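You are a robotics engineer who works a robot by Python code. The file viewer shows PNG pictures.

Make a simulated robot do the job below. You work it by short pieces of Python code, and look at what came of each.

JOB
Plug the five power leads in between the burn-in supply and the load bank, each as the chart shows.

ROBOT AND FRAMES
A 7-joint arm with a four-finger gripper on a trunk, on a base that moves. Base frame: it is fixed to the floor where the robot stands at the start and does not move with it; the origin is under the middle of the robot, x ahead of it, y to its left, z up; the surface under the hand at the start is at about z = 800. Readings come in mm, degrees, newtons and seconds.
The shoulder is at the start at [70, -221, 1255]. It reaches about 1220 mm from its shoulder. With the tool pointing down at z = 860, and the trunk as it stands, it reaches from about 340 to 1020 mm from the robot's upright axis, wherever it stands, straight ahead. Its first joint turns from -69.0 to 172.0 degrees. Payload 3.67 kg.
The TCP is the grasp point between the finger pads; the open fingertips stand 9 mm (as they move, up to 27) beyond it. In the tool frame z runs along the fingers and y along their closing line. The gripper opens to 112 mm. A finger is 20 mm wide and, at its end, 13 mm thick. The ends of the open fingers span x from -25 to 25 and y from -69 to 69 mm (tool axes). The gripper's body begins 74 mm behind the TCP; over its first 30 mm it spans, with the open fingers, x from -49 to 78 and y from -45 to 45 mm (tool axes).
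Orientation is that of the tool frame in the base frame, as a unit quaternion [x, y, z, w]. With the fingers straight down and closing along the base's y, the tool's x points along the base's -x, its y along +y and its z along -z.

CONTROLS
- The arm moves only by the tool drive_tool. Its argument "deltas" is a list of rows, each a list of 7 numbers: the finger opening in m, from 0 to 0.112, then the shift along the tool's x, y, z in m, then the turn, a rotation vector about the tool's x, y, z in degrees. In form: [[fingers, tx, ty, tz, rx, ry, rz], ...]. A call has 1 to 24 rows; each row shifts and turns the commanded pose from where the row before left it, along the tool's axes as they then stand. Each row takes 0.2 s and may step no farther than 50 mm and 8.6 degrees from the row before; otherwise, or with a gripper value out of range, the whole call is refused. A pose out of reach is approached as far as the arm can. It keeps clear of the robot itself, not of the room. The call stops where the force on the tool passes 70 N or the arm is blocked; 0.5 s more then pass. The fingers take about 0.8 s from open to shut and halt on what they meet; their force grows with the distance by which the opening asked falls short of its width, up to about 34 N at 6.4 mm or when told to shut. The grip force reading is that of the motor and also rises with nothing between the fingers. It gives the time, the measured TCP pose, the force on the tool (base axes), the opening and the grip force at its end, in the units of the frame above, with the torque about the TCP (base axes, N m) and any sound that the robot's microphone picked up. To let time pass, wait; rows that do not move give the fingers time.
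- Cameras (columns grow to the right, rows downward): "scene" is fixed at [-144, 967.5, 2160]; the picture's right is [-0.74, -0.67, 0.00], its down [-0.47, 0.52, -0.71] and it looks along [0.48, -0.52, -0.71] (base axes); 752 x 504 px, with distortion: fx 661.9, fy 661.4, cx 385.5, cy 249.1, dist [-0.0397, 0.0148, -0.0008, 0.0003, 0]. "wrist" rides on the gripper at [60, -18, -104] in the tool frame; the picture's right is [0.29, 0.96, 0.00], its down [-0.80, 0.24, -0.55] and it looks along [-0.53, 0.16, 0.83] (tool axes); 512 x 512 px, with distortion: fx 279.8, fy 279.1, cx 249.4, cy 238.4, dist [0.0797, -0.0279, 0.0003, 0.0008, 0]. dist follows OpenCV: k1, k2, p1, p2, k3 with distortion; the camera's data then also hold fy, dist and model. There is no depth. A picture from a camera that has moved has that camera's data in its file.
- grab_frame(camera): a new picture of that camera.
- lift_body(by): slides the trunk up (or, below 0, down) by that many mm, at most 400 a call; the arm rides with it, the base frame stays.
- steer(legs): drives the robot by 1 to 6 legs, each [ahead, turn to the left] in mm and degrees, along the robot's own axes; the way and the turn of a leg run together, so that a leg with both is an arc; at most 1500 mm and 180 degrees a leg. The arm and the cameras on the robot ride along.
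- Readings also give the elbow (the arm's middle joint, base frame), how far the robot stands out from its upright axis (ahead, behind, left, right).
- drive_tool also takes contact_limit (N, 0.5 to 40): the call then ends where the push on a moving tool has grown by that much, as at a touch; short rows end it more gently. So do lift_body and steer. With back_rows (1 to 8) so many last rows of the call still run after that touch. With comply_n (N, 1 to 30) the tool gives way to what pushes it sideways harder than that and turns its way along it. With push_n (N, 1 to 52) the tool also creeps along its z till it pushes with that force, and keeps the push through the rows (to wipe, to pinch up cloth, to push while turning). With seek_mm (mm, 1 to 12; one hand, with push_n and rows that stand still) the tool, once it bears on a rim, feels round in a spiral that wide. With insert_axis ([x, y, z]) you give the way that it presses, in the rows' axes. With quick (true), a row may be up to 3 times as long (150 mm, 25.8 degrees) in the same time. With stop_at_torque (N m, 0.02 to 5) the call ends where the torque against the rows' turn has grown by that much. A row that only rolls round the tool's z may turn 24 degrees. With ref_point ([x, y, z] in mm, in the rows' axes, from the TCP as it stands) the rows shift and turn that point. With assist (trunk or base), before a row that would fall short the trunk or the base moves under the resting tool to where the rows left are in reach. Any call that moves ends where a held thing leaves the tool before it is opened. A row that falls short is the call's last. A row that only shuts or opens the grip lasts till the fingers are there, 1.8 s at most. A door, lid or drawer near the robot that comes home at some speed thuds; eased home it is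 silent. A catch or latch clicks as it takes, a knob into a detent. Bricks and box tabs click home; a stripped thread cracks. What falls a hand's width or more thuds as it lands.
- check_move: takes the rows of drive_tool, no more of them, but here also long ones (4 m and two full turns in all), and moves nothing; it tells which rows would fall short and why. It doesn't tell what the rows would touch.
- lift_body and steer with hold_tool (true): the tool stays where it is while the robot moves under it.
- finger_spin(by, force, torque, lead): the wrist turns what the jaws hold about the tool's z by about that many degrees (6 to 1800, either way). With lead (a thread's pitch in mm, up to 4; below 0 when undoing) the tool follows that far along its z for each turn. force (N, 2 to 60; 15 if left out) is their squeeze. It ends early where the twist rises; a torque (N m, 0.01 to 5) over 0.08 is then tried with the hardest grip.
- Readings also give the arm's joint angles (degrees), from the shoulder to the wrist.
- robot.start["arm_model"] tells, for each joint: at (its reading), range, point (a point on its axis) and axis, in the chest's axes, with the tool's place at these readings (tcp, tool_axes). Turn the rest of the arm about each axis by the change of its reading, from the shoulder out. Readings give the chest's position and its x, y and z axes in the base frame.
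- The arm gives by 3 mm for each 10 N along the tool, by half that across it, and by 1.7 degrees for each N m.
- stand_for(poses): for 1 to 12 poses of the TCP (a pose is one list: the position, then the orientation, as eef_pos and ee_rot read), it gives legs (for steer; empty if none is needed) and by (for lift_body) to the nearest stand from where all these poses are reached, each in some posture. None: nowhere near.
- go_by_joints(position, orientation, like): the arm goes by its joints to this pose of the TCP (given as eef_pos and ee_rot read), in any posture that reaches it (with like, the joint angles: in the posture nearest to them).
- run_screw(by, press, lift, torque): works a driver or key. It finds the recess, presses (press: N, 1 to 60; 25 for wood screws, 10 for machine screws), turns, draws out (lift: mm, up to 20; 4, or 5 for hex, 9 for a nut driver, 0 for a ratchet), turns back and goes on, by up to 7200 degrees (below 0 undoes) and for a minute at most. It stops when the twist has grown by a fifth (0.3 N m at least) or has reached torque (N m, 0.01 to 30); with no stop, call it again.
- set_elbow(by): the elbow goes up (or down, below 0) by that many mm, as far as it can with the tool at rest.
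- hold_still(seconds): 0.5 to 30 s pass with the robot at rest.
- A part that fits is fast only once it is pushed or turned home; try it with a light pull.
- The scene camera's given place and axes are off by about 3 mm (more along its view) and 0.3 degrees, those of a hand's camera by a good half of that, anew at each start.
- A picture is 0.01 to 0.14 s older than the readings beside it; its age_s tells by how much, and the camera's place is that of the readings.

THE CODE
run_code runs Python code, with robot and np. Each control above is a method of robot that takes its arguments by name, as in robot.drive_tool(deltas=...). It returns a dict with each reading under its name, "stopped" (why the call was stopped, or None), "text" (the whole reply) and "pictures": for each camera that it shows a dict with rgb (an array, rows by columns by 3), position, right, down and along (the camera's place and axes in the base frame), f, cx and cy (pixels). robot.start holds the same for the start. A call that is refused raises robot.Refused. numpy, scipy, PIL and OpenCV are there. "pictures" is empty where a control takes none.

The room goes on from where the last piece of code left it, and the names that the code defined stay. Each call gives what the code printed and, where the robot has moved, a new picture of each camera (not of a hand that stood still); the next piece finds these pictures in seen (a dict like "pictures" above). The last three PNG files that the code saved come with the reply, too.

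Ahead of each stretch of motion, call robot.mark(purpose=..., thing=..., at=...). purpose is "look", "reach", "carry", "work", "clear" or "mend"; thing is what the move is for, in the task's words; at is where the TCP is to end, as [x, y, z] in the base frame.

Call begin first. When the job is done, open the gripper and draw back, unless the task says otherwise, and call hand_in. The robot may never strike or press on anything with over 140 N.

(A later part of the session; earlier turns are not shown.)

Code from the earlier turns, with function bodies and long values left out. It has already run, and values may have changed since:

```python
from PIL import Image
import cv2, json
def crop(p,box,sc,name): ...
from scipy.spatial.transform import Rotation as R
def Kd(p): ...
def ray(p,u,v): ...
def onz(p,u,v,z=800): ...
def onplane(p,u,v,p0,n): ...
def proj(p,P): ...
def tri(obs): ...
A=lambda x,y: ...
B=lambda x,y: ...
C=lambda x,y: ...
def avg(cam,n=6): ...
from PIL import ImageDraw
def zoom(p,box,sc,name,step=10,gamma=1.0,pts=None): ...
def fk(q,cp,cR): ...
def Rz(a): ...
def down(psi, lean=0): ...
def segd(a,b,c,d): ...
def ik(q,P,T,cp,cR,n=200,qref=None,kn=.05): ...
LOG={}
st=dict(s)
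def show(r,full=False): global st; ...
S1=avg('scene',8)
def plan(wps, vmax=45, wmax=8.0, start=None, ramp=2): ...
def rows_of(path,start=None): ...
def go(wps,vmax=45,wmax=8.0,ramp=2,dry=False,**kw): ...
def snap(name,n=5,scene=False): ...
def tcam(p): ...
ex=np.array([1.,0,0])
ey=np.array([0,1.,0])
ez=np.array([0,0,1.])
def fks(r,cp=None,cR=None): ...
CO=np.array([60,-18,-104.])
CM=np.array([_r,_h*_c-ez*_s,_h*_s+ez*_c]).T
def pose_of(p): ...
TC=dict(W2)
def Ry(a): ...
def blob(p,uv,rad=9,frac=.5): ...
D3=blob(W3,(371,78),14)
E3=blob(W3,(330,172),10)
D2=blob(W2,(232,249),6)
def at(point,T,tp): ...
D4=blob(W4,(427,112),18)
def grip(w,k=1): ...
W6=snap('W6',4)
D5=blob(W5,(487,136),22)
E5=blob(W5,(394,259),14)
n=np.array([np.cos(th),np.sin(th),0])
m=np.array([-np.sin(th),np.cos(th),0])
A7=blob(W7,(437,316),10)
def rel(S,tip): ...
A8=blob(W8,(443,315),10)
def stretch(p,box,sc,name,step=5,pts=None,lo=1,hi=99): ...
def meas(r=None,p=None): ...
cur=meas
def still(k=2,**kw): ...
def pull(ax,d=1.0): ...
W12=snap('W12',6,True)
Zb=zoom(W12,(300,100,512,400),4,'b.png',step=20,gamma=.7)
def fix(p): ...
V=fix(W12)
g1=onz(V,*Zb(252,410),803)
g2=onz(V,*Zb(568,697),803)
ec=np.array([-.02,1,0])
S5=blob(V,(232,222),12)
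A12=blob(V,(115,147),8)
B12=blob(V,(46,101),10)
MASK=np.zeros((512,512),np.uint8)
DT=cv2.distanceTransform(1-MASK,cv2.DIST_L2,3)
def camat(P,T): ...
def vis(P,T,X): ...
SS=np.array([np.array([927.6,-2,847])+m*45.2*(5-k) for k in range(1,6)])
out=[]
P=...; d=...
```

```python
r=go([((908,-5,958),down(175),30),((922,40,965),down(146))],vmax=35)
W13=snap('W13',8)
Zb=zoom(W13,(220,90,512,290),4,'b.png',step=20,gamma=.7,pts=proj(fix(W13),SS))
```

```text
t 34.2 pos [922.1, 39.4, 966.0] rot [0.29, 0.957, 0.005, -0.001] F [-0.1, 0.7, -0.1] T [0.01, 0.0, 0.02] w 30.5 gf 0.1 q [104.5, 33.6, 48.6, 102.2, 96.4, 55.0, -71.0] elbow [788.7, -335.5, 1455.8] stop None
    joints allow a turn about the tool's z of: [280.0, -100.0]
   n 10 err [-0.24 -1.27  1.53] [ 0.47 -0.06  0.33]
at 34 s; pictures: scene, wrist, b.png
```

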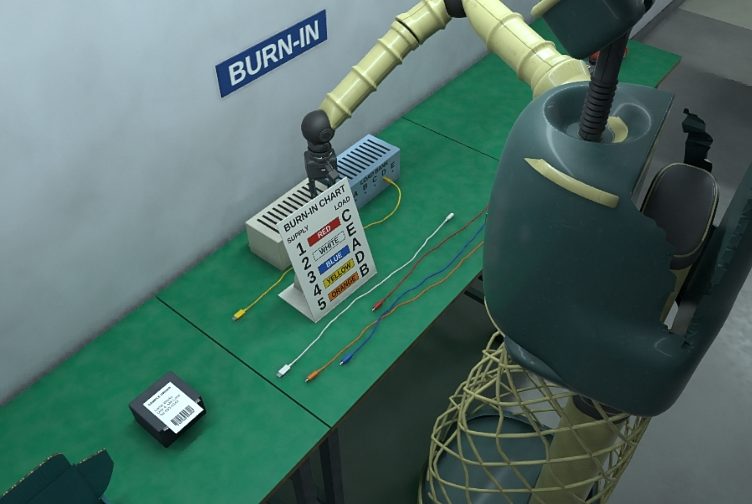

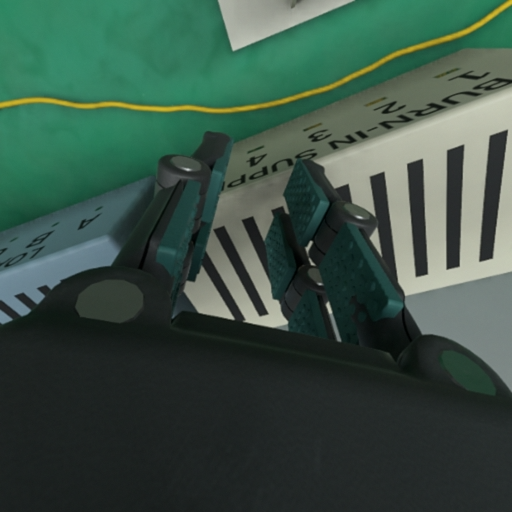

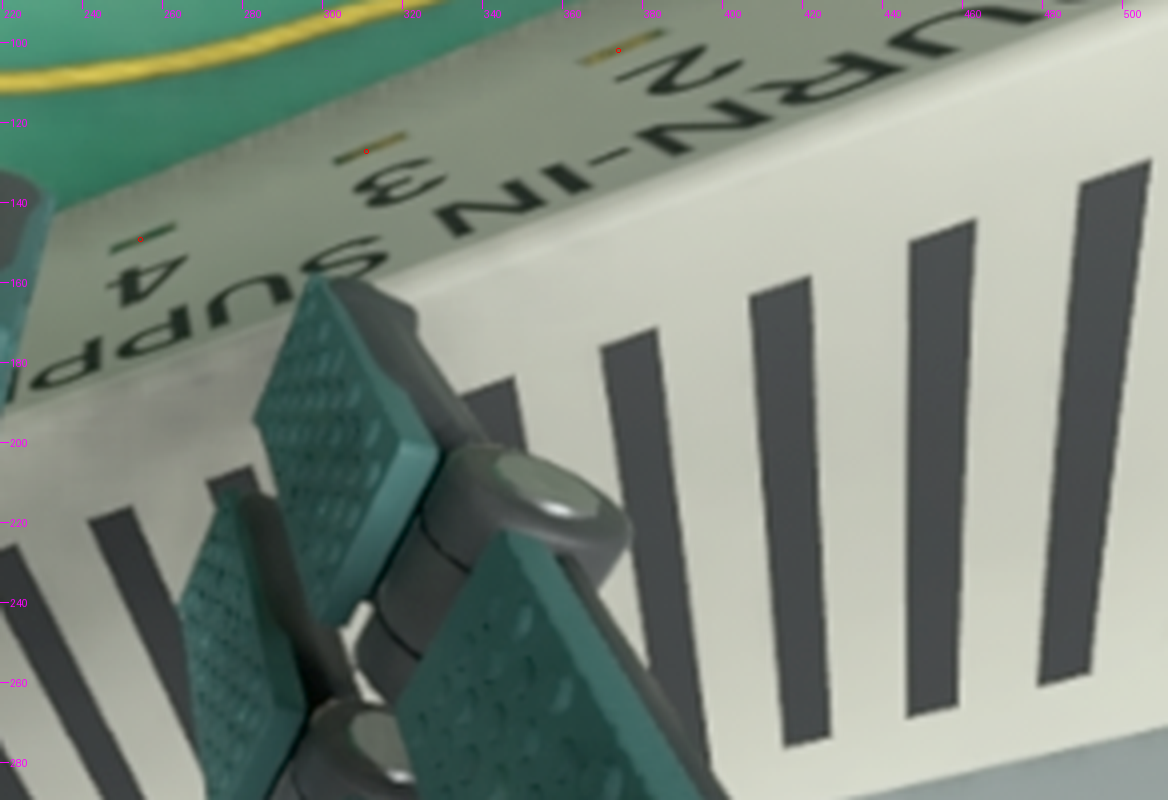

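```python
def line(a,b,k=40): return np.linspace(np.array(a,float),np.array(b,float),k)
CH=np.vstack([line((819,40,1092),(815,282,1092),80),line((715,40,803),(819,40,1092)),line((711,280,803),(815,282,1092)),line((848,92,803),(797,92,1035)),line((846,231,803),(795,231,1035))])
def clear_q(q,cp,cR):
    P,T,pts,_=fk(q,cp,cR);a,b=pts[5],pts[4];d=b-a
    t=np.clip((CH-a)@d/(d@d),0,1);fa=np.linalg.norm(CH-a-t[:,None]*d,axis=1).min()-42
    ball=np.linalg.norm(CH-a,axis=1).min()-48
    L=(CH-P)@T
    def box(lo,hi): return np.linalg.norm(np.maximum(np.maximum(np.array(lo)-L,L-np.array(hi)),0),axis=1).min()
    return np.array([fa,ball,min(box((-49,-45,-190),(49,45,-74)),box((0,-40,-135),(80,5,-88)),box((-26,-38,-74),(26,38,27)))]),pts[3]
def sim(path):
    cp=np.array(st['chest position']);cR=np.array(st['chest axes']).T;q=np.array(st['joint angles']);cs=[]
    for p,t,g in path:
        q=ik(q,p,t,cp,cR,60);c,e=clear_q(q,cp,cR);cs.append(c)
    print('   sim: min clearance forearm,ball,hand',np.min(cs,0),'end',cs[-1],'q',q.round(),'elbow',e.round())
def now_clear(): print('   clearance now',clear_q(np.array(st['joint angles']),np.array(st['chest position']),np.array(st['chest axes']).T)[0])
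T=down(95);Pg=at((875,395,805),T,(16,0,23))
wp=[((915,265,962),down(112),30),(Pg+ez*55,T)]
sim(plan(wp));sim(plan(wp+[(Pg,T)]));now_clear()
```

```text
sim: min clearance forearm,ball,hand [42.76 63.24 14.66] end [42.76 67.61 51.54] q [ 92.  -2.  53.  73. 105.  55. -12.] elbow [ 791.  -14. 1369.]
   sim: min clearance forearm,ball,hand [12.91 66.94 14.67] end [12.91 73.16 63.22] q [ 88.  -4.  51.  69. 104.  53. -13.] elbow [ 786.   -3. 1328.]
   clearance now [98.49 92.49 14.  ]
at 34 s; pictures: none, as the robot has not moved
```

```python
r=go(wp,vmax=42);now_clear()
W14=snap('W14',8,True)
Zb=zoom(W14,(220,70,320,180),9,'b.png',step=10,gamma=.8)
sim(plan([(Pg,T)]))
```

```text
t 37.0 pos [877.6, 381.1, 880.7] rot [0.675, 0.738, -0.002, 0.003] F [0.4, -0.4, 0.4] T [0.02, -0.05, -0.02] w 30.5 gf 0.0 q [92.0, -2.3, 53.2, 72.5, 104.9, 56.1, -12.4] elbow [793.4, -11.8, 1363.5] stop None
    joints allow a turn about the tool's z of: [200.0, -160.0]
   n 12 err [ 0.5   1.88 -2.37] [-0.35 -0.08  0.11]
   clearance now [43.12 70.97 55.19]
   sim: min clearance forearm,ball,hand [12.78 69.11 56.34] end [12.78 73.16 63.22] q [ 88.  -3.  52.  69. 103.  54. -13.] elbow [ 786.   -4. 1327.]
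at 37 s; pictures: scene, wrist, b.png
```

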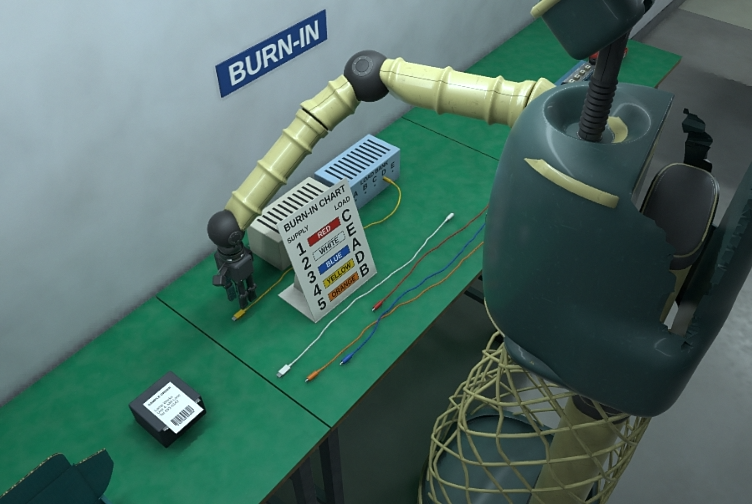

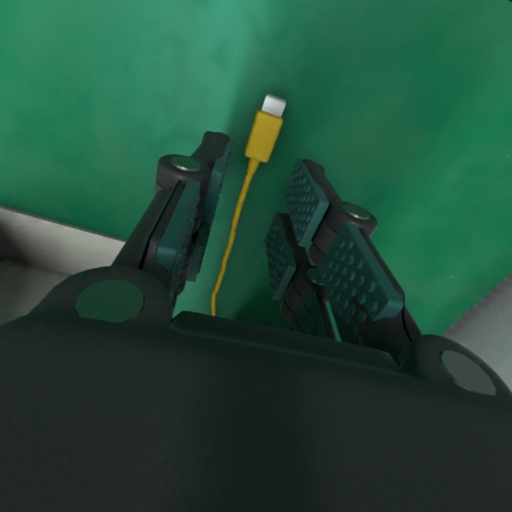

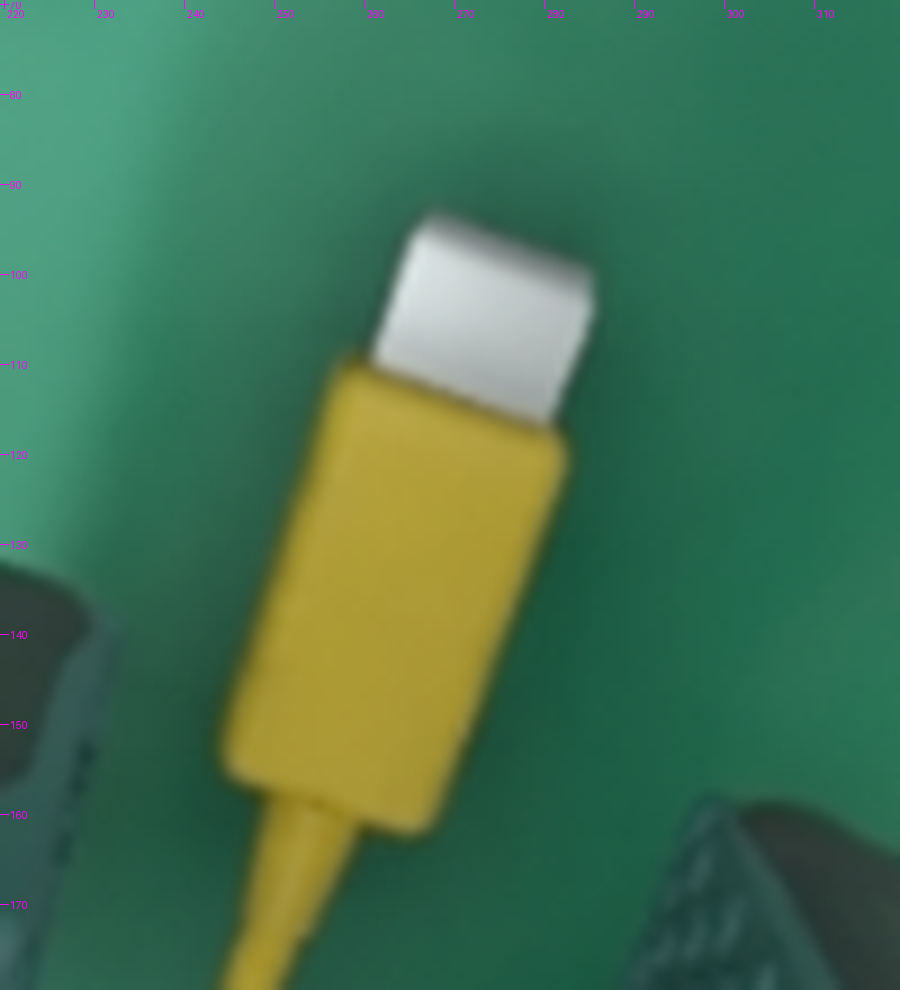

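```python
from scipy import ndimage as ni
def ortho(p,c,e1,e2,r1,r2,res=.1):
    a=np.arange(r1[0],r1[1],res);b=np.arange(r2[0],r2[1],res)
    X=np.array(c,float)+a[None,:,None]*e1+b[:,None,None]*e2
    Q=(X-p['position'])@np.array([p['right'],p['down'],p['along']]).T
    x=Q[...,0]/Q[...,2];y=Q[...,1]/Q[...,2];k1,k2,p1,p2,k3=p['dist'];rr=x*x+y*y;f=1+k1*rr+k2*rr*rr
    u=p['f']*(x*f+2*p1*x*y+p2*(rr+2*x*x))+p['cx'];v=p['fy']*(y*f+p1*(rr+2*y*y)+2*p2*x*y)+p['cy']
    u[(Q[...,2]<=0)|(rr>2.5)]=-10
    return cv2.remap(p['rgb'],u.astype(np.float32),v.astype(np.float32),cv2.INTER_CUBIC),a,b
def dirv(az): return np.array([np.cos(np.radians(az)),np.sin(np.radians(az)),0])
def colmask(im,col):
    r,g,b=[im[...,i].astype(float) for i in range(3)]
    if col=='yellow': return (r>.68*g)&(b<.6*r)
    if col in('red','orange'): return (r>1.05*g)&(b<.65*r)
    if col=='blue': return (b>1.2*g)&(b>1.4*r)
    if col=='white': return (r>.72*g)&(g>90)
def saveortho(im,a,b,name,step=5,pts=(),gamma=.8):
    I=Image.fromarray((255*(im/255.)**gamma).astype(np.uint8));d=ImageDraw.Draw(I);res=a[1]-a[0]
    for t in range(int(np.ceil(a[0]/step))*step,int(a[-1])+1,step):
        x=(t-a[0])/res;d.line([(x,0),(x,8)],fill=(255,0,255));d.text((x+2,8),str(t),fill=(255,0,255))
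    for t in range(int(np.ceil(b[0]/step))*step,int(b[-1])+1,step):
        y=(t-b[0])/res;d.line([(0,y),(8,y)],fill=(255,0,255));d.text((10,y-5),str(t),fill=(255,0,255))
    for u,v in pts:
        x=(u-a[0])/res;y=(v-b[0])/res;d.line([(x-6,y),(x+6,y)],fill=(255,0,255));d.line([(x,y-6),(x,y+6)],fill=(255,0,255))
    I.save(name)
def findplug(p,c,az,col,name='b.png'):
    V=fix(p);c=np.array(c,float)
    for it in range(3):
        e1=dirv(az);e2=dirv(az-90)
        im,a,b=ortho(V,c,e1,e2,(-45,45),(-30,30),.2)
        mk=cv2.morphologyEx(ni.binary_fill_holes(colmask(im,col)).astype(np.uint8),cv2.MORPH_OPEN,cv2.getStructuringElement(cv2.MORPH_ELLIPSE,(45,45)) if it==0 else np.ones((47,15),np.uint8))
        lab,k=ni.label(mk);cs=np.array(ni.center_of_mass(mk,lab,range(1,k+1)));j=np.argmin(np.linalg.norm(cs-[150,225],axis=1));mk=lab==j+1
        if it>0:
            w=mk.sum(0);mk=mk&(w>.88*np.percentile(w[w>0],70))[None]
        yy,xx=np.nonzero(mk);Q=np.c_[a[xx],b[yy]];mu=Q.mean(0)
        if it==0:
            ev=np.linalg.eigh(np.cov(Q.T))[1][:,1];ev*=np.sign(ev[0]);da=np.degrees(np.arctan2(ev[1],ev[0]))
        else:
            k=abs(Q[:,0]-mu[0])<10.5;da=np.degrees(np.arctan(np.polyfit(Q[k,0],Q[k,1],1)[0]))
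        c=c+mu[0]*e1+mu[1]*e2;az-=da
    print('   plug centre',c,'az',round(az,1),'len',np.ptp(Q[:,0]).round(1),'width',np.median(mk.sum(0)[mk.any(0)])*.2)
    im,a,b=ortho(V,c,dirv(az),dirv(az-90),(-55,40),(-30,30),.1);saveortho(im,a,b,name,pts=[(13.5,0),(-13.5,0),(23.5,0)])
    return c,az
c,az=findplug(W14,(875,395,807),95,'yellow')
```

```text
plug centre [877.37 400.95 807.  ] az 93.4 len 27.0 width 16.8
at 37 s; pictures: b.png
```

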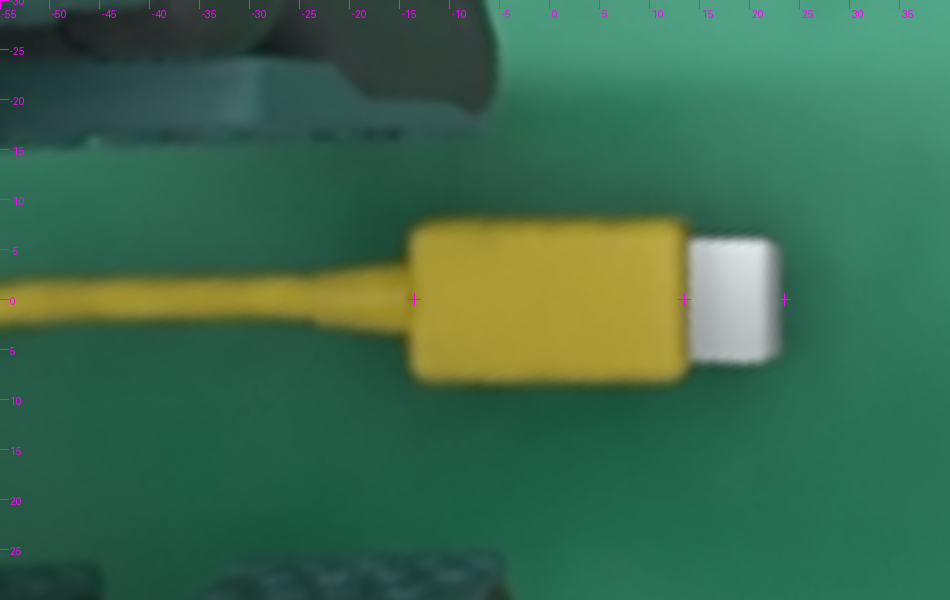

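```python
LEAN=1.5
def descend(c,az,gx=20.3,lean=LEAN):
    T=down(az,lean);Pg=at((c[0],c[1],800),T,(gx,0,27))
    r=go([(Pg+ez*13,T),(Pg-ez*3,T)],vmax=5,wmax=4,ramp=0,contact_limit=2.5)
    print('   touch',cur()[0]);return r
descend(c,az);now_clear()
W15=snap('W15',4)
def inhand(p,name='b.png',z=19.5):
    q=dict(TC);q['rgb']=p['rgb'];im,a,b=ortho(q,(0,0,z),ex,ey,(-30,60),(-28,28),.08);saveortho(im,a,b,name,gamma=.7,pts=[(33.3,0),(42.6,0),(6,0)])
inhand(W15)
```

```text
t 40.1 pos [878.0, 381.5, 827.8] rot [0.688, 0.726, -0.007, 0.008] F [-0.5, -0.2, 1.7] T [0.0, 0.09, 0.03] w 30.5 gf 0.0 q [87.7, -4.2, 51.5, 67.9, 103.8, 55.2, -11.6] elbow [783.9, 2.0, 1324.5] stop stopped in row 12: the force on the tool changed by as much as was asked; the commanded pose now lies on the row's line, as far along as the tool got
    joints allow a turn about the tool's z of: [200.0, -160.0]
    stopped in row 12: the force on the tool changed by as much as was asked; the commanded pose now lies on the row's line, as far along as the tool got
   n 12 err [-1.53 -0.58  3.39] [ 0.2   0.   -0.27]
   touch [877.01 380.82 827.91]
   clearance now [13.57 79.45 68.14]
at 40 s; pictures: scene, wrist, b.png
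```

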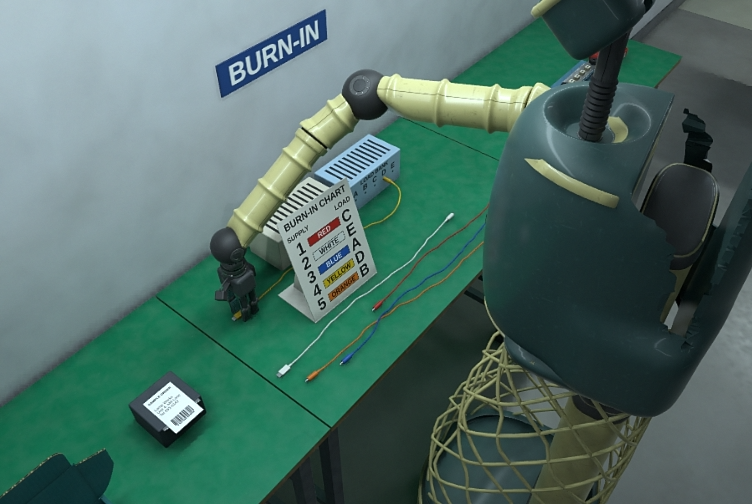

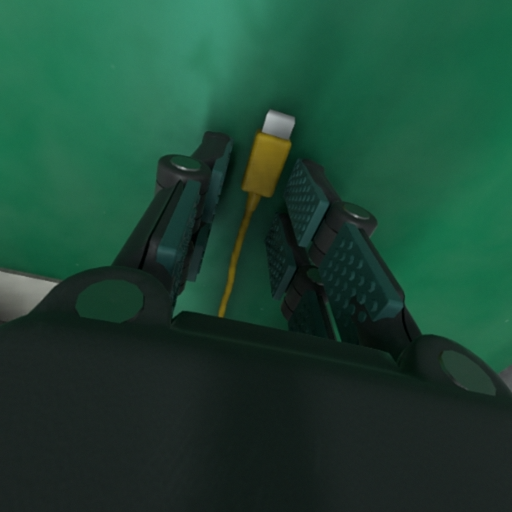

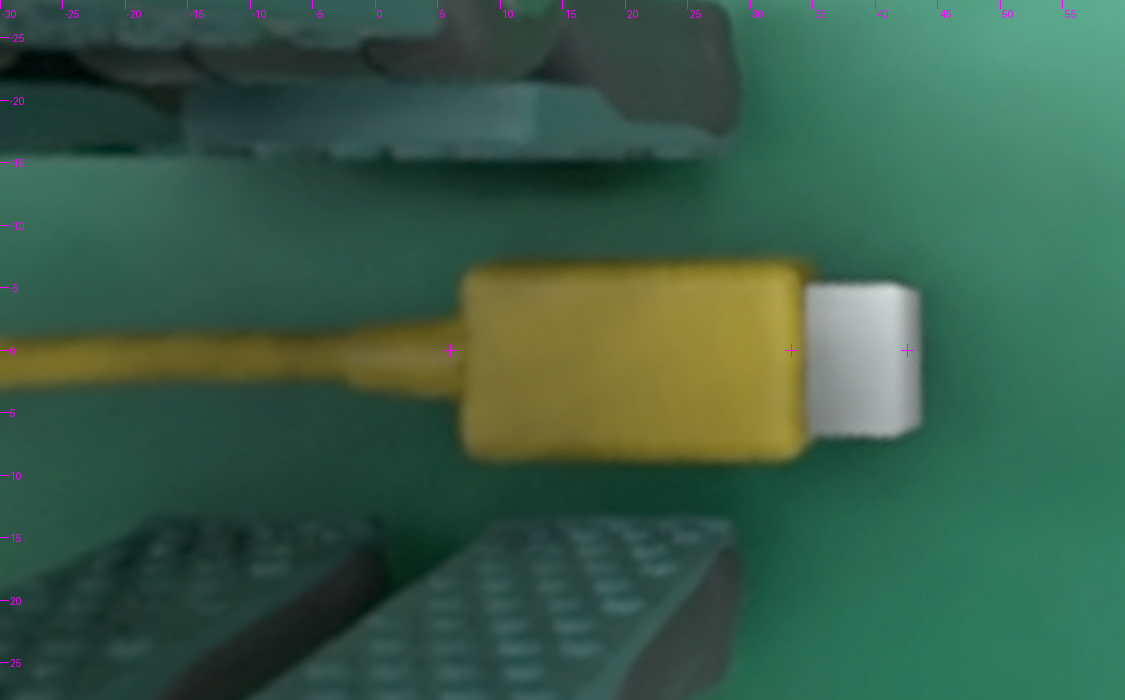

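```python
grip(0)
W16=snap('W16',4);inhand(W16);print(cur()[0])
V=fix(W13)
im,a,b=ortho(V,(927.6,-2,909.5),m,-n,(-60,230),(-140,20),.25);saveortho(im,a,b,'a.png',step=10)
im,a,b=ortho(V,(927.6,-2,846),-m,-ez,(-230,60),(-70,50),.25);saveortho(im,a,b,'c.png',step=10)
```

```text
t 40.8 pos [878.5, 381.3, 827.6] rot [0.688, 0.726, -0.007, 0.008] F [-0.8, 0.2, -0.3] T [0.03, 0.02, -0.02] w 16.6 gf 33.8 q [87.7, -4.1, 51.5, 67.9, 103.7, 55.2, -11.6] elbow [784.0, 1.5, 1325.1] stop None
    mean force: [-0.18, 0.12, 0.94]
    joints allow a turn about the tool's z of: [200.0, -160.0]
[877.84 380.33 827.71]
at 41 s; pictures: scene, wrist, b.png, a.png, c.png
```

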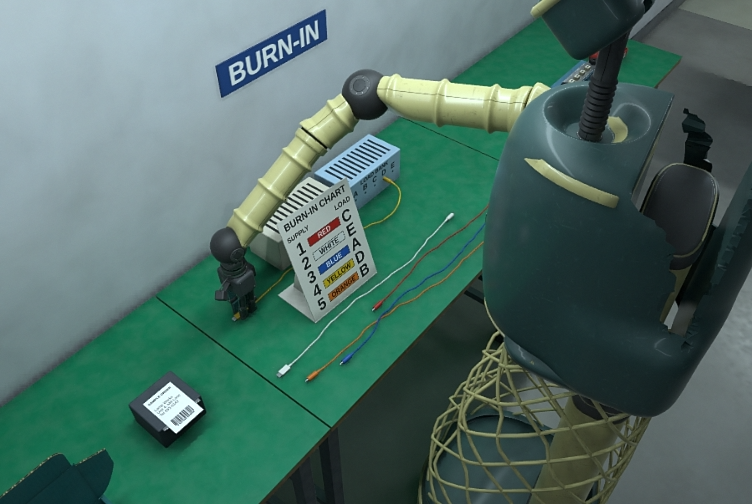

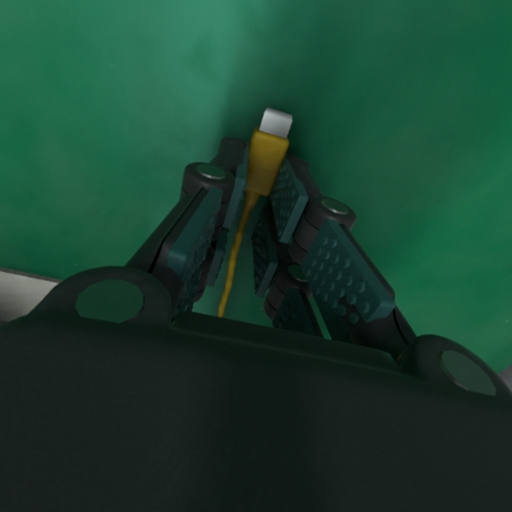

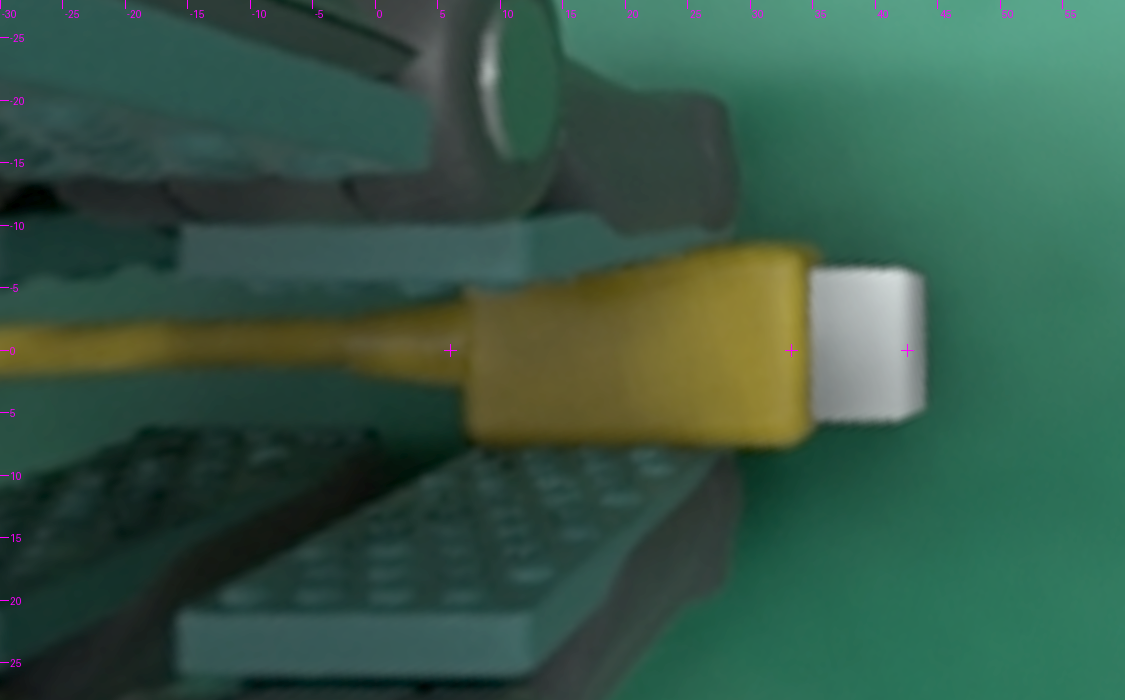

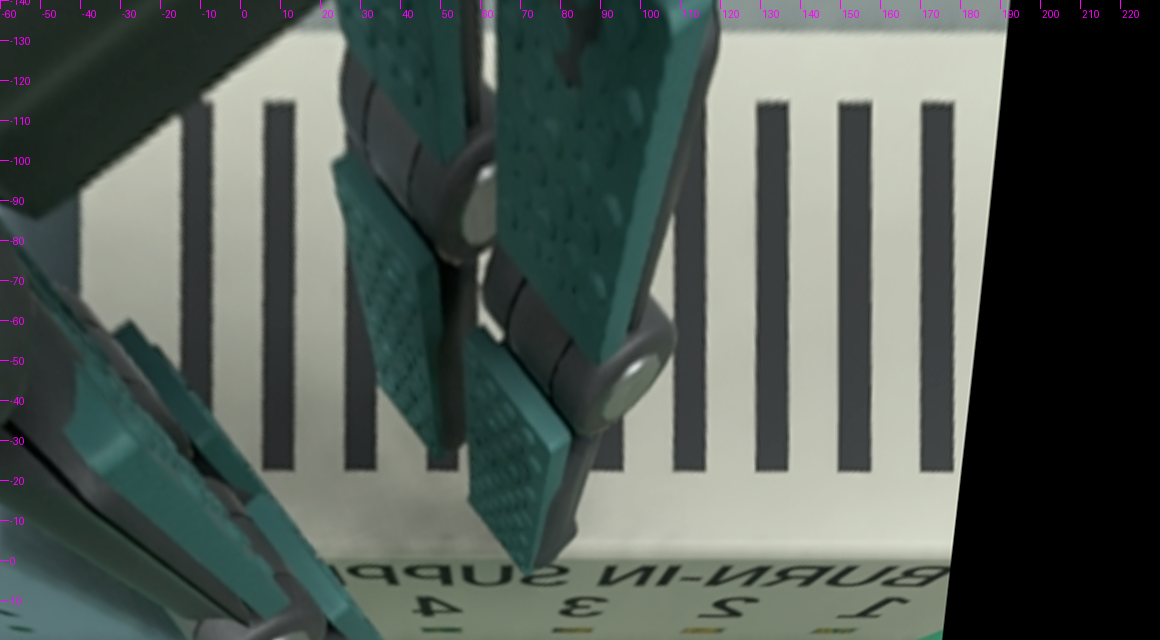

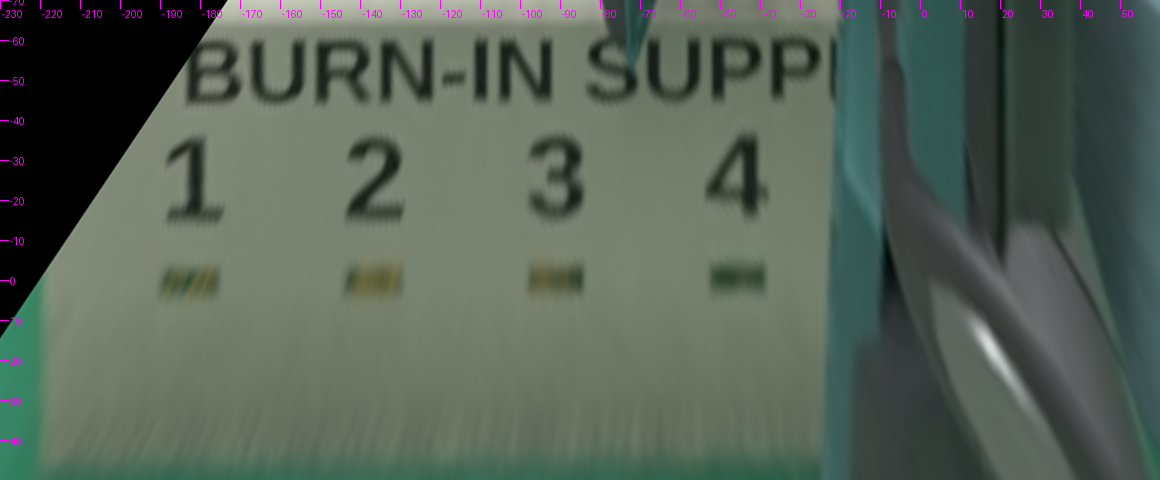

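```python
ims=[]
for k in ['W2','W3','W6','W8','W9','W12']:
    V=fix(LOG[k]);im,a,b=ortho(V,(944,-236,847),-m,-ez,(-185,95),(-70,60),.5)
    ims.append((255*(im/255.)**.6).astype(np.uint8))
    for t in (-136.8,-91.2,-45.6,0,45.6): cv2.drawMarker(ims[-1],(int((t+185)*2),140),(255,0,255),0,5)
    cv2.line(ims[-1],(0,234),(560,234),(255,0,255),1)
Image.fromarray(np.vstack([np.hstack(ims[i:i+2]) for i in (0,2,4)])).save('a.png')
```

```text
at 41 s; pictures: a.png
```

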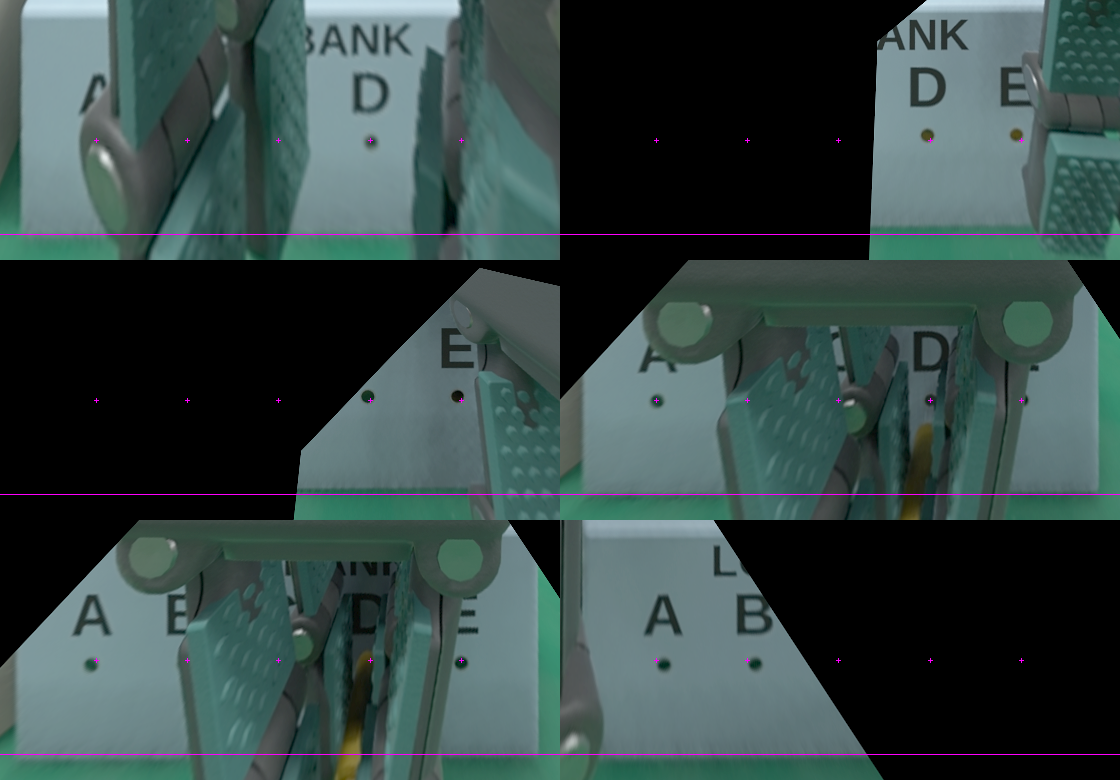

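```python
from scipy.optimize import least_squares
def edgepts(k,ranges,org):
    V=fix(LOG[k]);pts=[]
    for lo,hi in ranges:
        for t in np.arange(lo,hi+.1,max(8,(hi-lo)/4)):
            im,a,b=ortho(V,np.array([org[0],org[1],800])+m*t,m,n,(-3,3),(-6,6),.1)
            f=im.astype(float).mean(1);f=(f[:,0]+f[:,2])/2-.45*f[:,1];g=ni.gaussian_filter1d(f,4,order=1);i=np.argmax(g)
            pts.append(proj(V,np.array([org[0],org[1],800])+m*t+n*b[i])[0])
    return pts
LO=(944,-236);SO=(927.6,-2)
EDG={('W2',0):edgepts('W2',[(-12,20),(150,168)],LO),('W3',0):edgepts('W3',[(-45,22)],LO),('W4',0):edgepts('W4',[(-28,22)],LO),('W5',0):edgepts('W5',[(-50,28)],LO),('W6',0):edgepts('W6',[(-50,28)],LO),('W7',0):edgepts('W7',[(-75,-45),(110,165)],LO),('W8',0):edgepts('W8',[(-75,-45),(110,165)],LO),('W9',0):edgepts('W9',[(-75,-40),(105,165)],LO),('W12',0):edgepts('W12',[(45,150)],LO),('W13',0):edgepts('W13',[(90,160)],LO),
 ('W2',1):edgepts('W2',[(-28,58)],SO),('W12',1):edgepts('W12',[(-3,35)],SO),('W13',1):edgepts('W13',[(40,205)],SO)}
def slotuv(k,j):
    V=fix(LOG[k]);c0=np.array([927.6,-2,846])+m*45.6*(5-j)
    im,a,b=ortho(V,c0,m,ez,(-14,14),(-9,9),.1);g=im[...,2].astype(float);bg=np.median(g);w=np.clip(((bg-g)/(bg-np.percentile(g,5))-.25)/.5,0,1)
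    return proj(V,c0+m*(w.sum(0)@a/w.sum())+ez*(w.sum(1)@b/w.sum()))[0]
OBS=[('W2',0,0,D2),('W3',0,0,D3),('W3',0,-1,E3),('W4',0,0,D4),('W5',0,0,D5),('W5',0,-1,E5),('W6',0,0,blob(W6,(490,137),22)),('W6',0,-1,blob(W6,(395,260),14)),('W7',0,0,(226.5,266.8)),('W7',0,3,A7),('W8',0,0,(230.3,265.9)),('W8',0,3,A8),('W9',0,3,(449.6,298.3)),('W9',0,-1,(150.94,229.55)),('W12',0,3,A12),('W12',0,2,B12)]
OBS+=[(k,1,5-j,slotuv(k,j)) for k,j in [('W2',5),('W12',5),('W13',4),('W13',3),('W13',2),('W13',1)]]
KS=sorted({o[0] for o in OBS});PO={k:meas(LOG[k]['st'],LOG[k]) for k in KS}
FING=[((24.6,11.6,26.8),(290.3,155.7)),((5.4,11.6,26.8),(276,192.5)),((-5.4,11.6,26.8),(268.5,210.3)),((-24.6,11.6,26.8),(258,239)),((24.6,-11.6,26.8),(240.7,139.5))]
def mkcam(P,T,he):
    q=dict(TC);q['position']=P+T@(CO+he[:3]);M=T@R.from_rotvec(np.radians(he[3:6])).as_matrix()@CM
    q['right'],q['down'],q['along']=M.T;return q
def resid(x,parts=False):
    he=x[:6];zt=x[6];pit=x[7];bx=x[8:16].reshape(2,4);dp=x[16:].reshape(-1,6);r1=[];r2=[];r3=[]
    cams={k:mkcam(PO[k][0]+dp[i,:3],R.from_rotvec(np.radians(dp[i,3:])).as_matrix()@PO[k][1],he) for i,k in enumerate(KS)}
    for k,b,j,uv in OBS: r1+=list((proj(cams[k],bx[b,:3]+dirv(bx[b,3]+90)*pit*j)[0]-uv)/.35)
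    for (k,b),pts in EDG.items():
        for uv in pts: r2.append((onz(cams[k],*uv,zt)-bx[b,:3])@dirv(bx[b,3])/.5)
    c0=mkcam(np.zeros(3),np.eye(3),he)
    for X,uv in FING: r3+=list((proj(c0,X)[0]-uv)/1.)
    if parts: return np.array(r1),np.array(r2),np.array(r3)
    return np.r_[r1,r2,r3,he/[1.8,1.8,2.2,.2,.2,.2],(dp/[.6,.6,.6,.1,.1,.1]).ravel(),(zt-800.3)/.7]
x0=np.r_[np.zeros(6),800,45.6,944,-236,847,3.7,927.6,-2,847,3.7,np.zeros(6*len(KS))]
sol=least_squares(resid,x0,loss='soft_l1');x=sol.x
sd=np.sqrt(np.diag(np.linalg.inv(sol.jac.T@sol.jac)))
print(x[:16]);print(sd[:16]);print(dict(zip(KS,x[16:].reshape(-1,6))))
for r_ in resid(x,True):print(r_)
```

```text
[  -2.15    0.      0.63   -0.04   -0.01    0.02  801.79   45.03  944.75 -236.48  847.85    3.85  928.98   -2.1   847.43    3.83]
[0.39 0.36 0.82 0.1  0.11 0.11 0.97 0.13 0.42 0.32 0.89 0.12 0.57 0.51 1.   0.16]
{'W12': array([ 0.14, -0.11,  0.18, -0.01,  0.  , -0.01]), 'W13': array([-0.13,  0.17, -0.15,  0.  ,  0.03, -0.01]), 'W2': array([ 0.15,  0.17, -0.  , -0.  , -0.01,  0.03]), 'W3': array([-0.22,  0.13,  0.07,  0.  ,  0.02,  0.  ]), 'W4': array([-0.04, -0.21, -0.23, -0.  , -0.01, -0.  ]), 'W5': array([ 0.1 ,  0.21, -0.08, -0.02, -0.02,  0.03]), 'W6': array([ 0.41,  0.3 , -0.33, -0.01,  0.01,  0.  ]), 'W7': array([-0.44,  0.02, -0.09,  0.03,  0.01, -0.03]), 'W8': array([-0.48, -0.19,  0.04,  0.  ,  0.01,  0.03]), 'W9': array([ 0.51, -0.73,  0.07, -0.01,  0.  , -0.03])}
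[ 0.36  0.28  0.24 -0.07 -0.04  0.15 -0.19 -0.06 -0.27 -0.32  0.1   0.18 -0.16  0.07  0.31 -0.24  0.01 -0.3   0.03  0.26 -0.24 -0.04  0.17  0.05 -0.22  0.19 -0.17  0.21
 -0.01  0.36 -0.26  0.1  -0.09 -0.11 -0.13  0.05  0.11  0.2   0.62 -0.04 -0.18  0.25 -0.1   0.02]
[-0.47  0.56  0.01 -0.34  0.29 -0.01 -0.36  0.28  0.1   0.39  0.29 -0.01  0.08  0.07 -0.05 -0.18 -0.3  -0.23 -5.03 -0.04  0.04 -0.07 -0.19  0.17  0.08 -0.21 -0.11 -0.2
  0.24  0.11 -0.02  0.05 -0.21  0.1   0.22 -0.07 -0.15  0.13 -0.02  0.02 -0.13 -0.03  0.05  0.12  0.    0.28  0.13  0.19  0.05  0.11 -0.02 -0.17 -0.07  0.24  0.15  0.05
  0.35  0.12  0.3   0.07  0.05 -0.08  0.23  0.14  0.05 -0.04  0.18  0.28 -0.21 -0.11 -0.01  0.06  0.12 -0.02  0.04 -0.11  0.13  0.36  0.    0.23  0.27]
[-0.45 -0.15 -0.26 -0.13  0.24  0.35 -0.37  0.74  0.97  1.31]
at 41 s; pictures: none, as the robot has not moved
```

```python
HE=x[:6].copy();dp=x[16:].reshape(-1,6);bx=x[8:16].reshape(2,4)
PB={k:(PO[k][0]+dp[i,:3],R.from_rotvec(np.radians(dp[i,3:])).as_matrix()@PO[k][1]) for i,k in enumerate(KS)}
C0=mkcam(np.zeros(3),np.eye(3),HE)
for k in('W7','W8','W9'):
    P,T=PB[k];print(k,'D in tool',T.T@(bx[0,:3]-P),proj(mkcam(P,T,HE),bx[0,:3]))
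P,T=PB['W6'];print('table in tool',T.T@(np.array([898,-325,x[6]])-P))
for z in (19.3,21,23): print(z,'rim top',onplane(C0,236.8,255.2,ez*(z-6.2),ez),'tip top',onplane(C0,230.7,262.7,ez*(z-2.3),ez))
# plug on the bench, two views
Z3=lambda x,y:(160+x/4.5-.5,110+y/4.5-.5);Z4=lambda x,y:(180+x/6-.5,130+y/6-.5)
c3=mkcam(*PB['W3'],HE);c4=mkcam(*PB['W4'],HE)
print('rim top',tri([(c3,*Z3(396,415)),(c4,*Z4(352,716))]),'tip',tri([(c3,*Z3(385,450)),(c4,*Z4(332,765))]))
```

```text
W7 D in tool [-42.92  -1.28  19.97] [[226.5 266.7]]
W8 D in tool [-40.72   0.4   18.69] [[230.22 265.89]]
W9 D in tool [-31.38  -0.03  22.72] [[234.12 248.56]]
table in tool [-28.93  -0.77  25.38]
19.3 rim top [-28.3    1.04  13.1 ] tip top [-37.11  -0.17  17.  ]
21 rim top [-29.55   1.32  14.8 ] tip top [-38.45   0.08  18.7 ]
23 rim top [-31.03   1.64  16.8 ] tip top [-40.03   0.38  20.7 ]
rim top (array([ 921.69, -326.75,  809.11]), [0.05, 0.05]) tip (array([ 922.67, -334.45,  806.94]), [0.12, 0.12])
at 41 s; pictures: none, as the robot has not moved
```

```python
TH=3.85;n=dirv(TH);m=dirv(TH+90)
SOCK={k:bx[0,:3]+m*45.0*j for k,j in zip('ABCDE',(3,2,1,0,-1))}
SOCK.update({str(k):np.r_[bx[1,:2],847.7]+m*45.0*(5-k) for k in range(1,6)})
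def fix(p):
    q=mkcam(*meas(p['st'],p),HE);q['rgb']=p['rgb'];return q
def inhand(p,name='b.png',z=22.5):
    q=dict(C0);q['rgb']=p['rgb'];im,a,b=ortho(q,(0,0,z),ex,ey,(-20,60),(-22,22),.08);saveortho(im,a,b,name,gamma=.7,pts=[(32,0),(41.5,0),(5,0)])
T4=down(TH,1.3);tip=np.array([41.5,0,24.1]);P4=at(SOCK['4']-n*6,T4,tip);print(SOCK,P4)
robot.mark(purpose='carry',thing='yellow lead, flat plug to supply 4',at=P4.tolist())
wp=[((886,365,895),down(92,1.3),0),((908,230,980),down(82,1.3)),((900,20,995),down(58,1.3)),((835,-105,950),down(25,1.3))]
sim(plan(wp,35))
r=go(wp,vmax=35)
W17=snap('W17',4,True);inhand(W17)
Za=zoom(LOG['W17_s'],(220,110,460,330),4.5,'a.png',step=20)
```

```text
{'A': array([ 935.68, -101.78,  847.85]), 'B': array([ 938.7 , -146.68,  847.85]), 'C': array([ 941.72, -191.58,  847.85]), 'D': array([ 944.75, -236.48,  847.85]), 'E': array([ 947.77, -281.38,  847.85]), '1': array([916.9 , 177.49, 847.7 ]), '2': array([919.92, 132.59, 847.7 ]), '3': array([922.94,  87.7 , 847.7 ]), '4': array([925.96,  42.8 , 847.7 ]), '5': array([928.98,  -2.1 , 847.7 ])} [879.12  39.64 872.74]
   sim: min clearance forearm,ball,hand [20.04 66.65 24.06] end [122.83 116.83  93.18] q [115.  43.  31. 117.  90.  46.  52.] elbow [ 732. -431. 1507.]
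t 45.2 pos [836.1, -105.6, 948.8] rot [0.976, 0.218, -0.015, 0.004] F [0.4, 0.3, -1.3] T [-0.02, 0.04, 0.0] w 16.6 gf 34.0 q [115.2, 43.3, 31.0, 117.1, 91.1, 46.9, 51.2] elbow [732.5, -432.2, 1502.9] stop None
    joints allow a turn about the tool's z of: [120.0, -220.0]
   n 20 err [ 1.28 -0.84 -0.57] [-0.25  0.38  0.21]
at 45 s; pictures: scene, wrist, b.png, a.png
```

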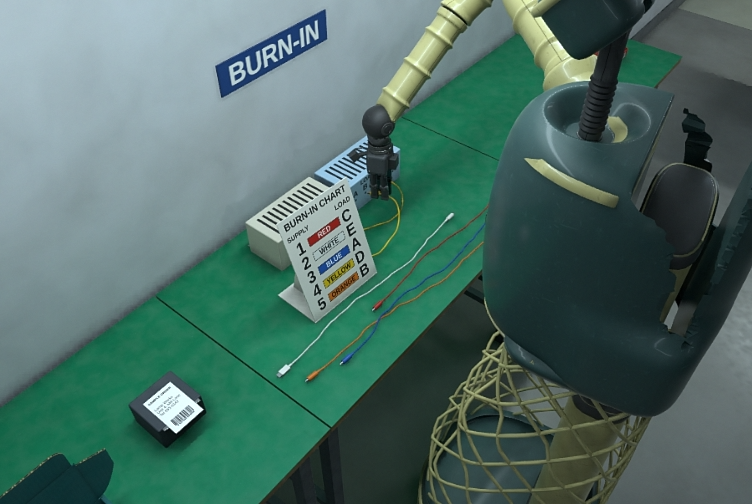

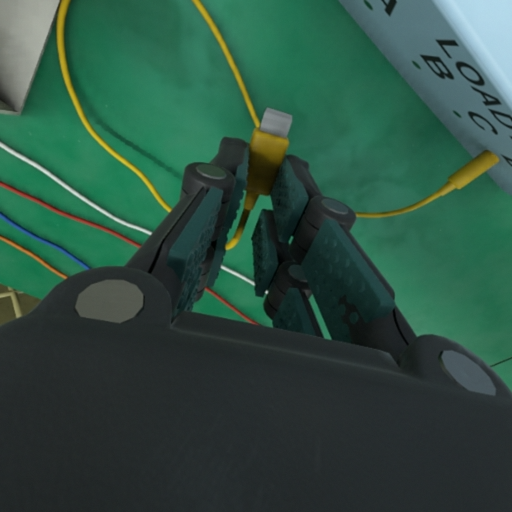

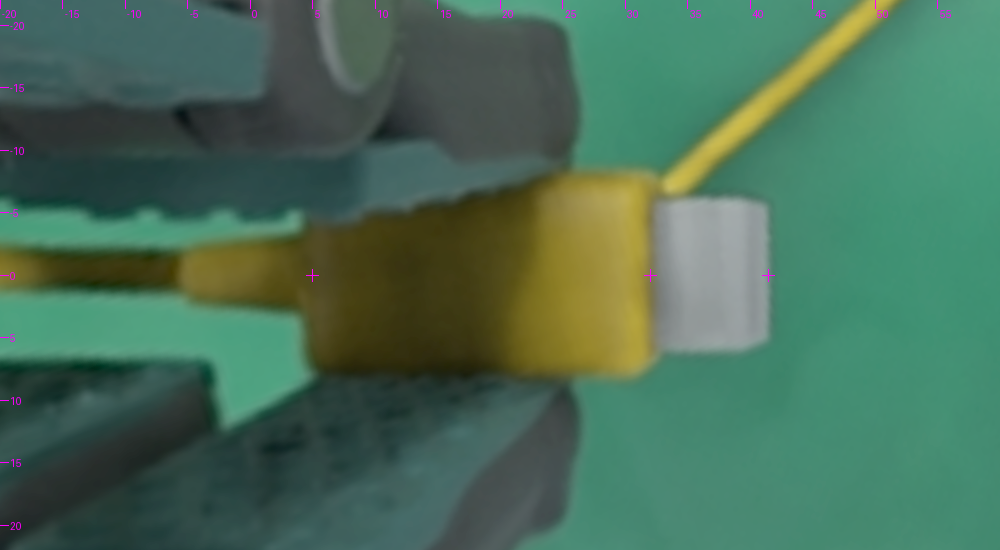

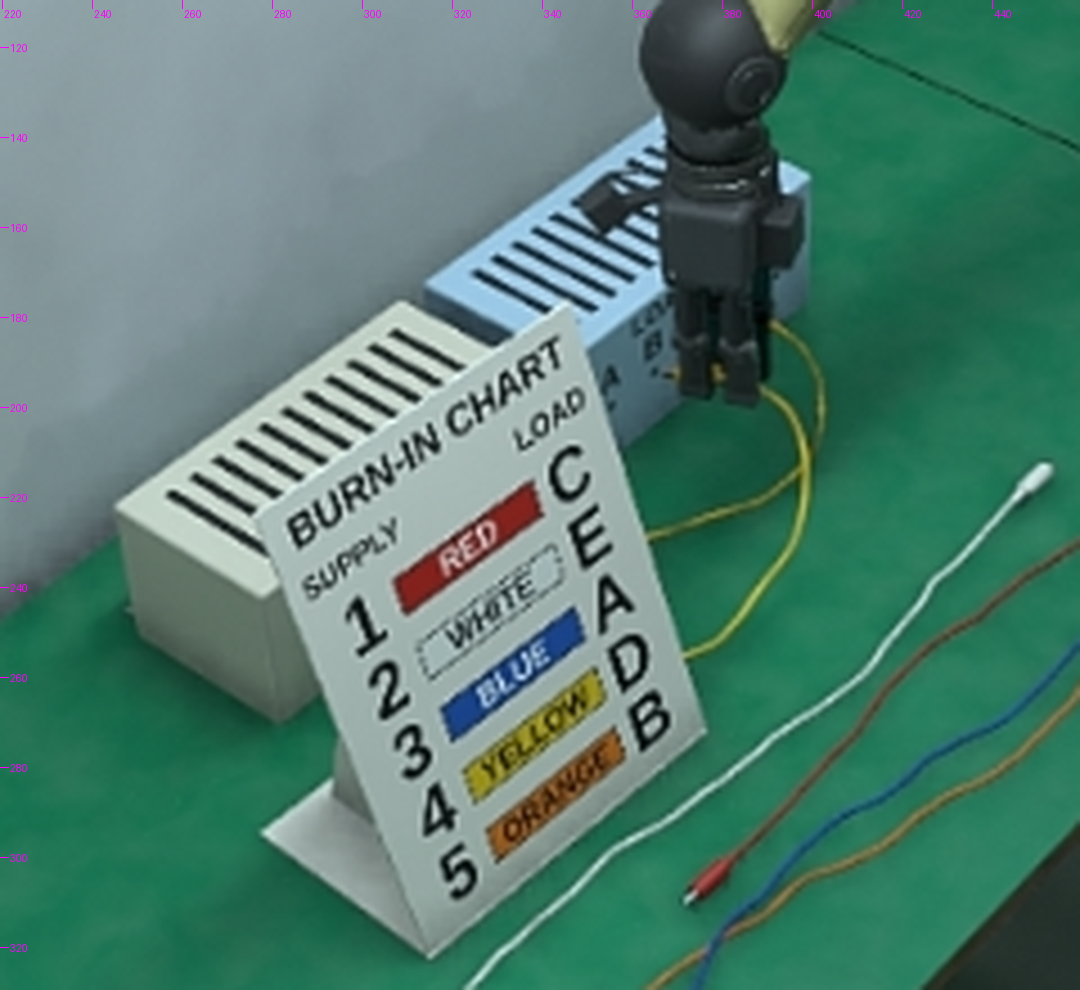

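```python
V=fix(W17)
for k,uv in (('B',(417,65)),('C',(456,114))):
    X=onplane(V,*blob(W17,uv,9),SOCK[k],n)-SOCK[k];print(k,X@m,X[2])
wp=[((858,-10,905),down(10,1.3),0),(P4,T4)]
sim(plan(wp,25))
r=go(wp,vmax=25)
W18=snap('W18',6,True)
V=fix(W18)
im,a,b=ortho(V,np.r_[SOCK['5'][:2],911],m,-n,(-20,110),(-60,15),.12);saveortho(im,a,b,'a.png',step=10)
rel(SOCK['4'],tip)
```

```text
B -2.3888498750758997 -5.319226984795364
C -3.3666052878058323 -5.032698656694038
   sim: min clearance forearm,ball,hand [18.92 12.92  0.  ] end [23.09 17.24 16.38] q [102.  27.  39. 102.  95.  44.  77.] elbow [ 803. -283. 1441.]
t 47.4 pos [881.9, 42.0, 874.1] rot [0.999, 0.033, -0.008, -0.002] F [-0.3, 0.0, -0.4] T [0.03, 0.0, 0.01] w 16.6 gf 33.6 q [102.6, 26.9, 38.6, 102.4, 94.8, 43.3, 77.1] elbow [804.6, -280.3, 1443.5] stop None
    joints allow a turn about the tool's z of: [140.0, -250.0]
   n 9 err [1.99 1.69 2.17] [ 0.32 -0.3  -0.05]
   tip rel (depth,left,up) [-3.76  1.64  2.4 ]
at 47 s; pictures: scene, wrist, a.png
```

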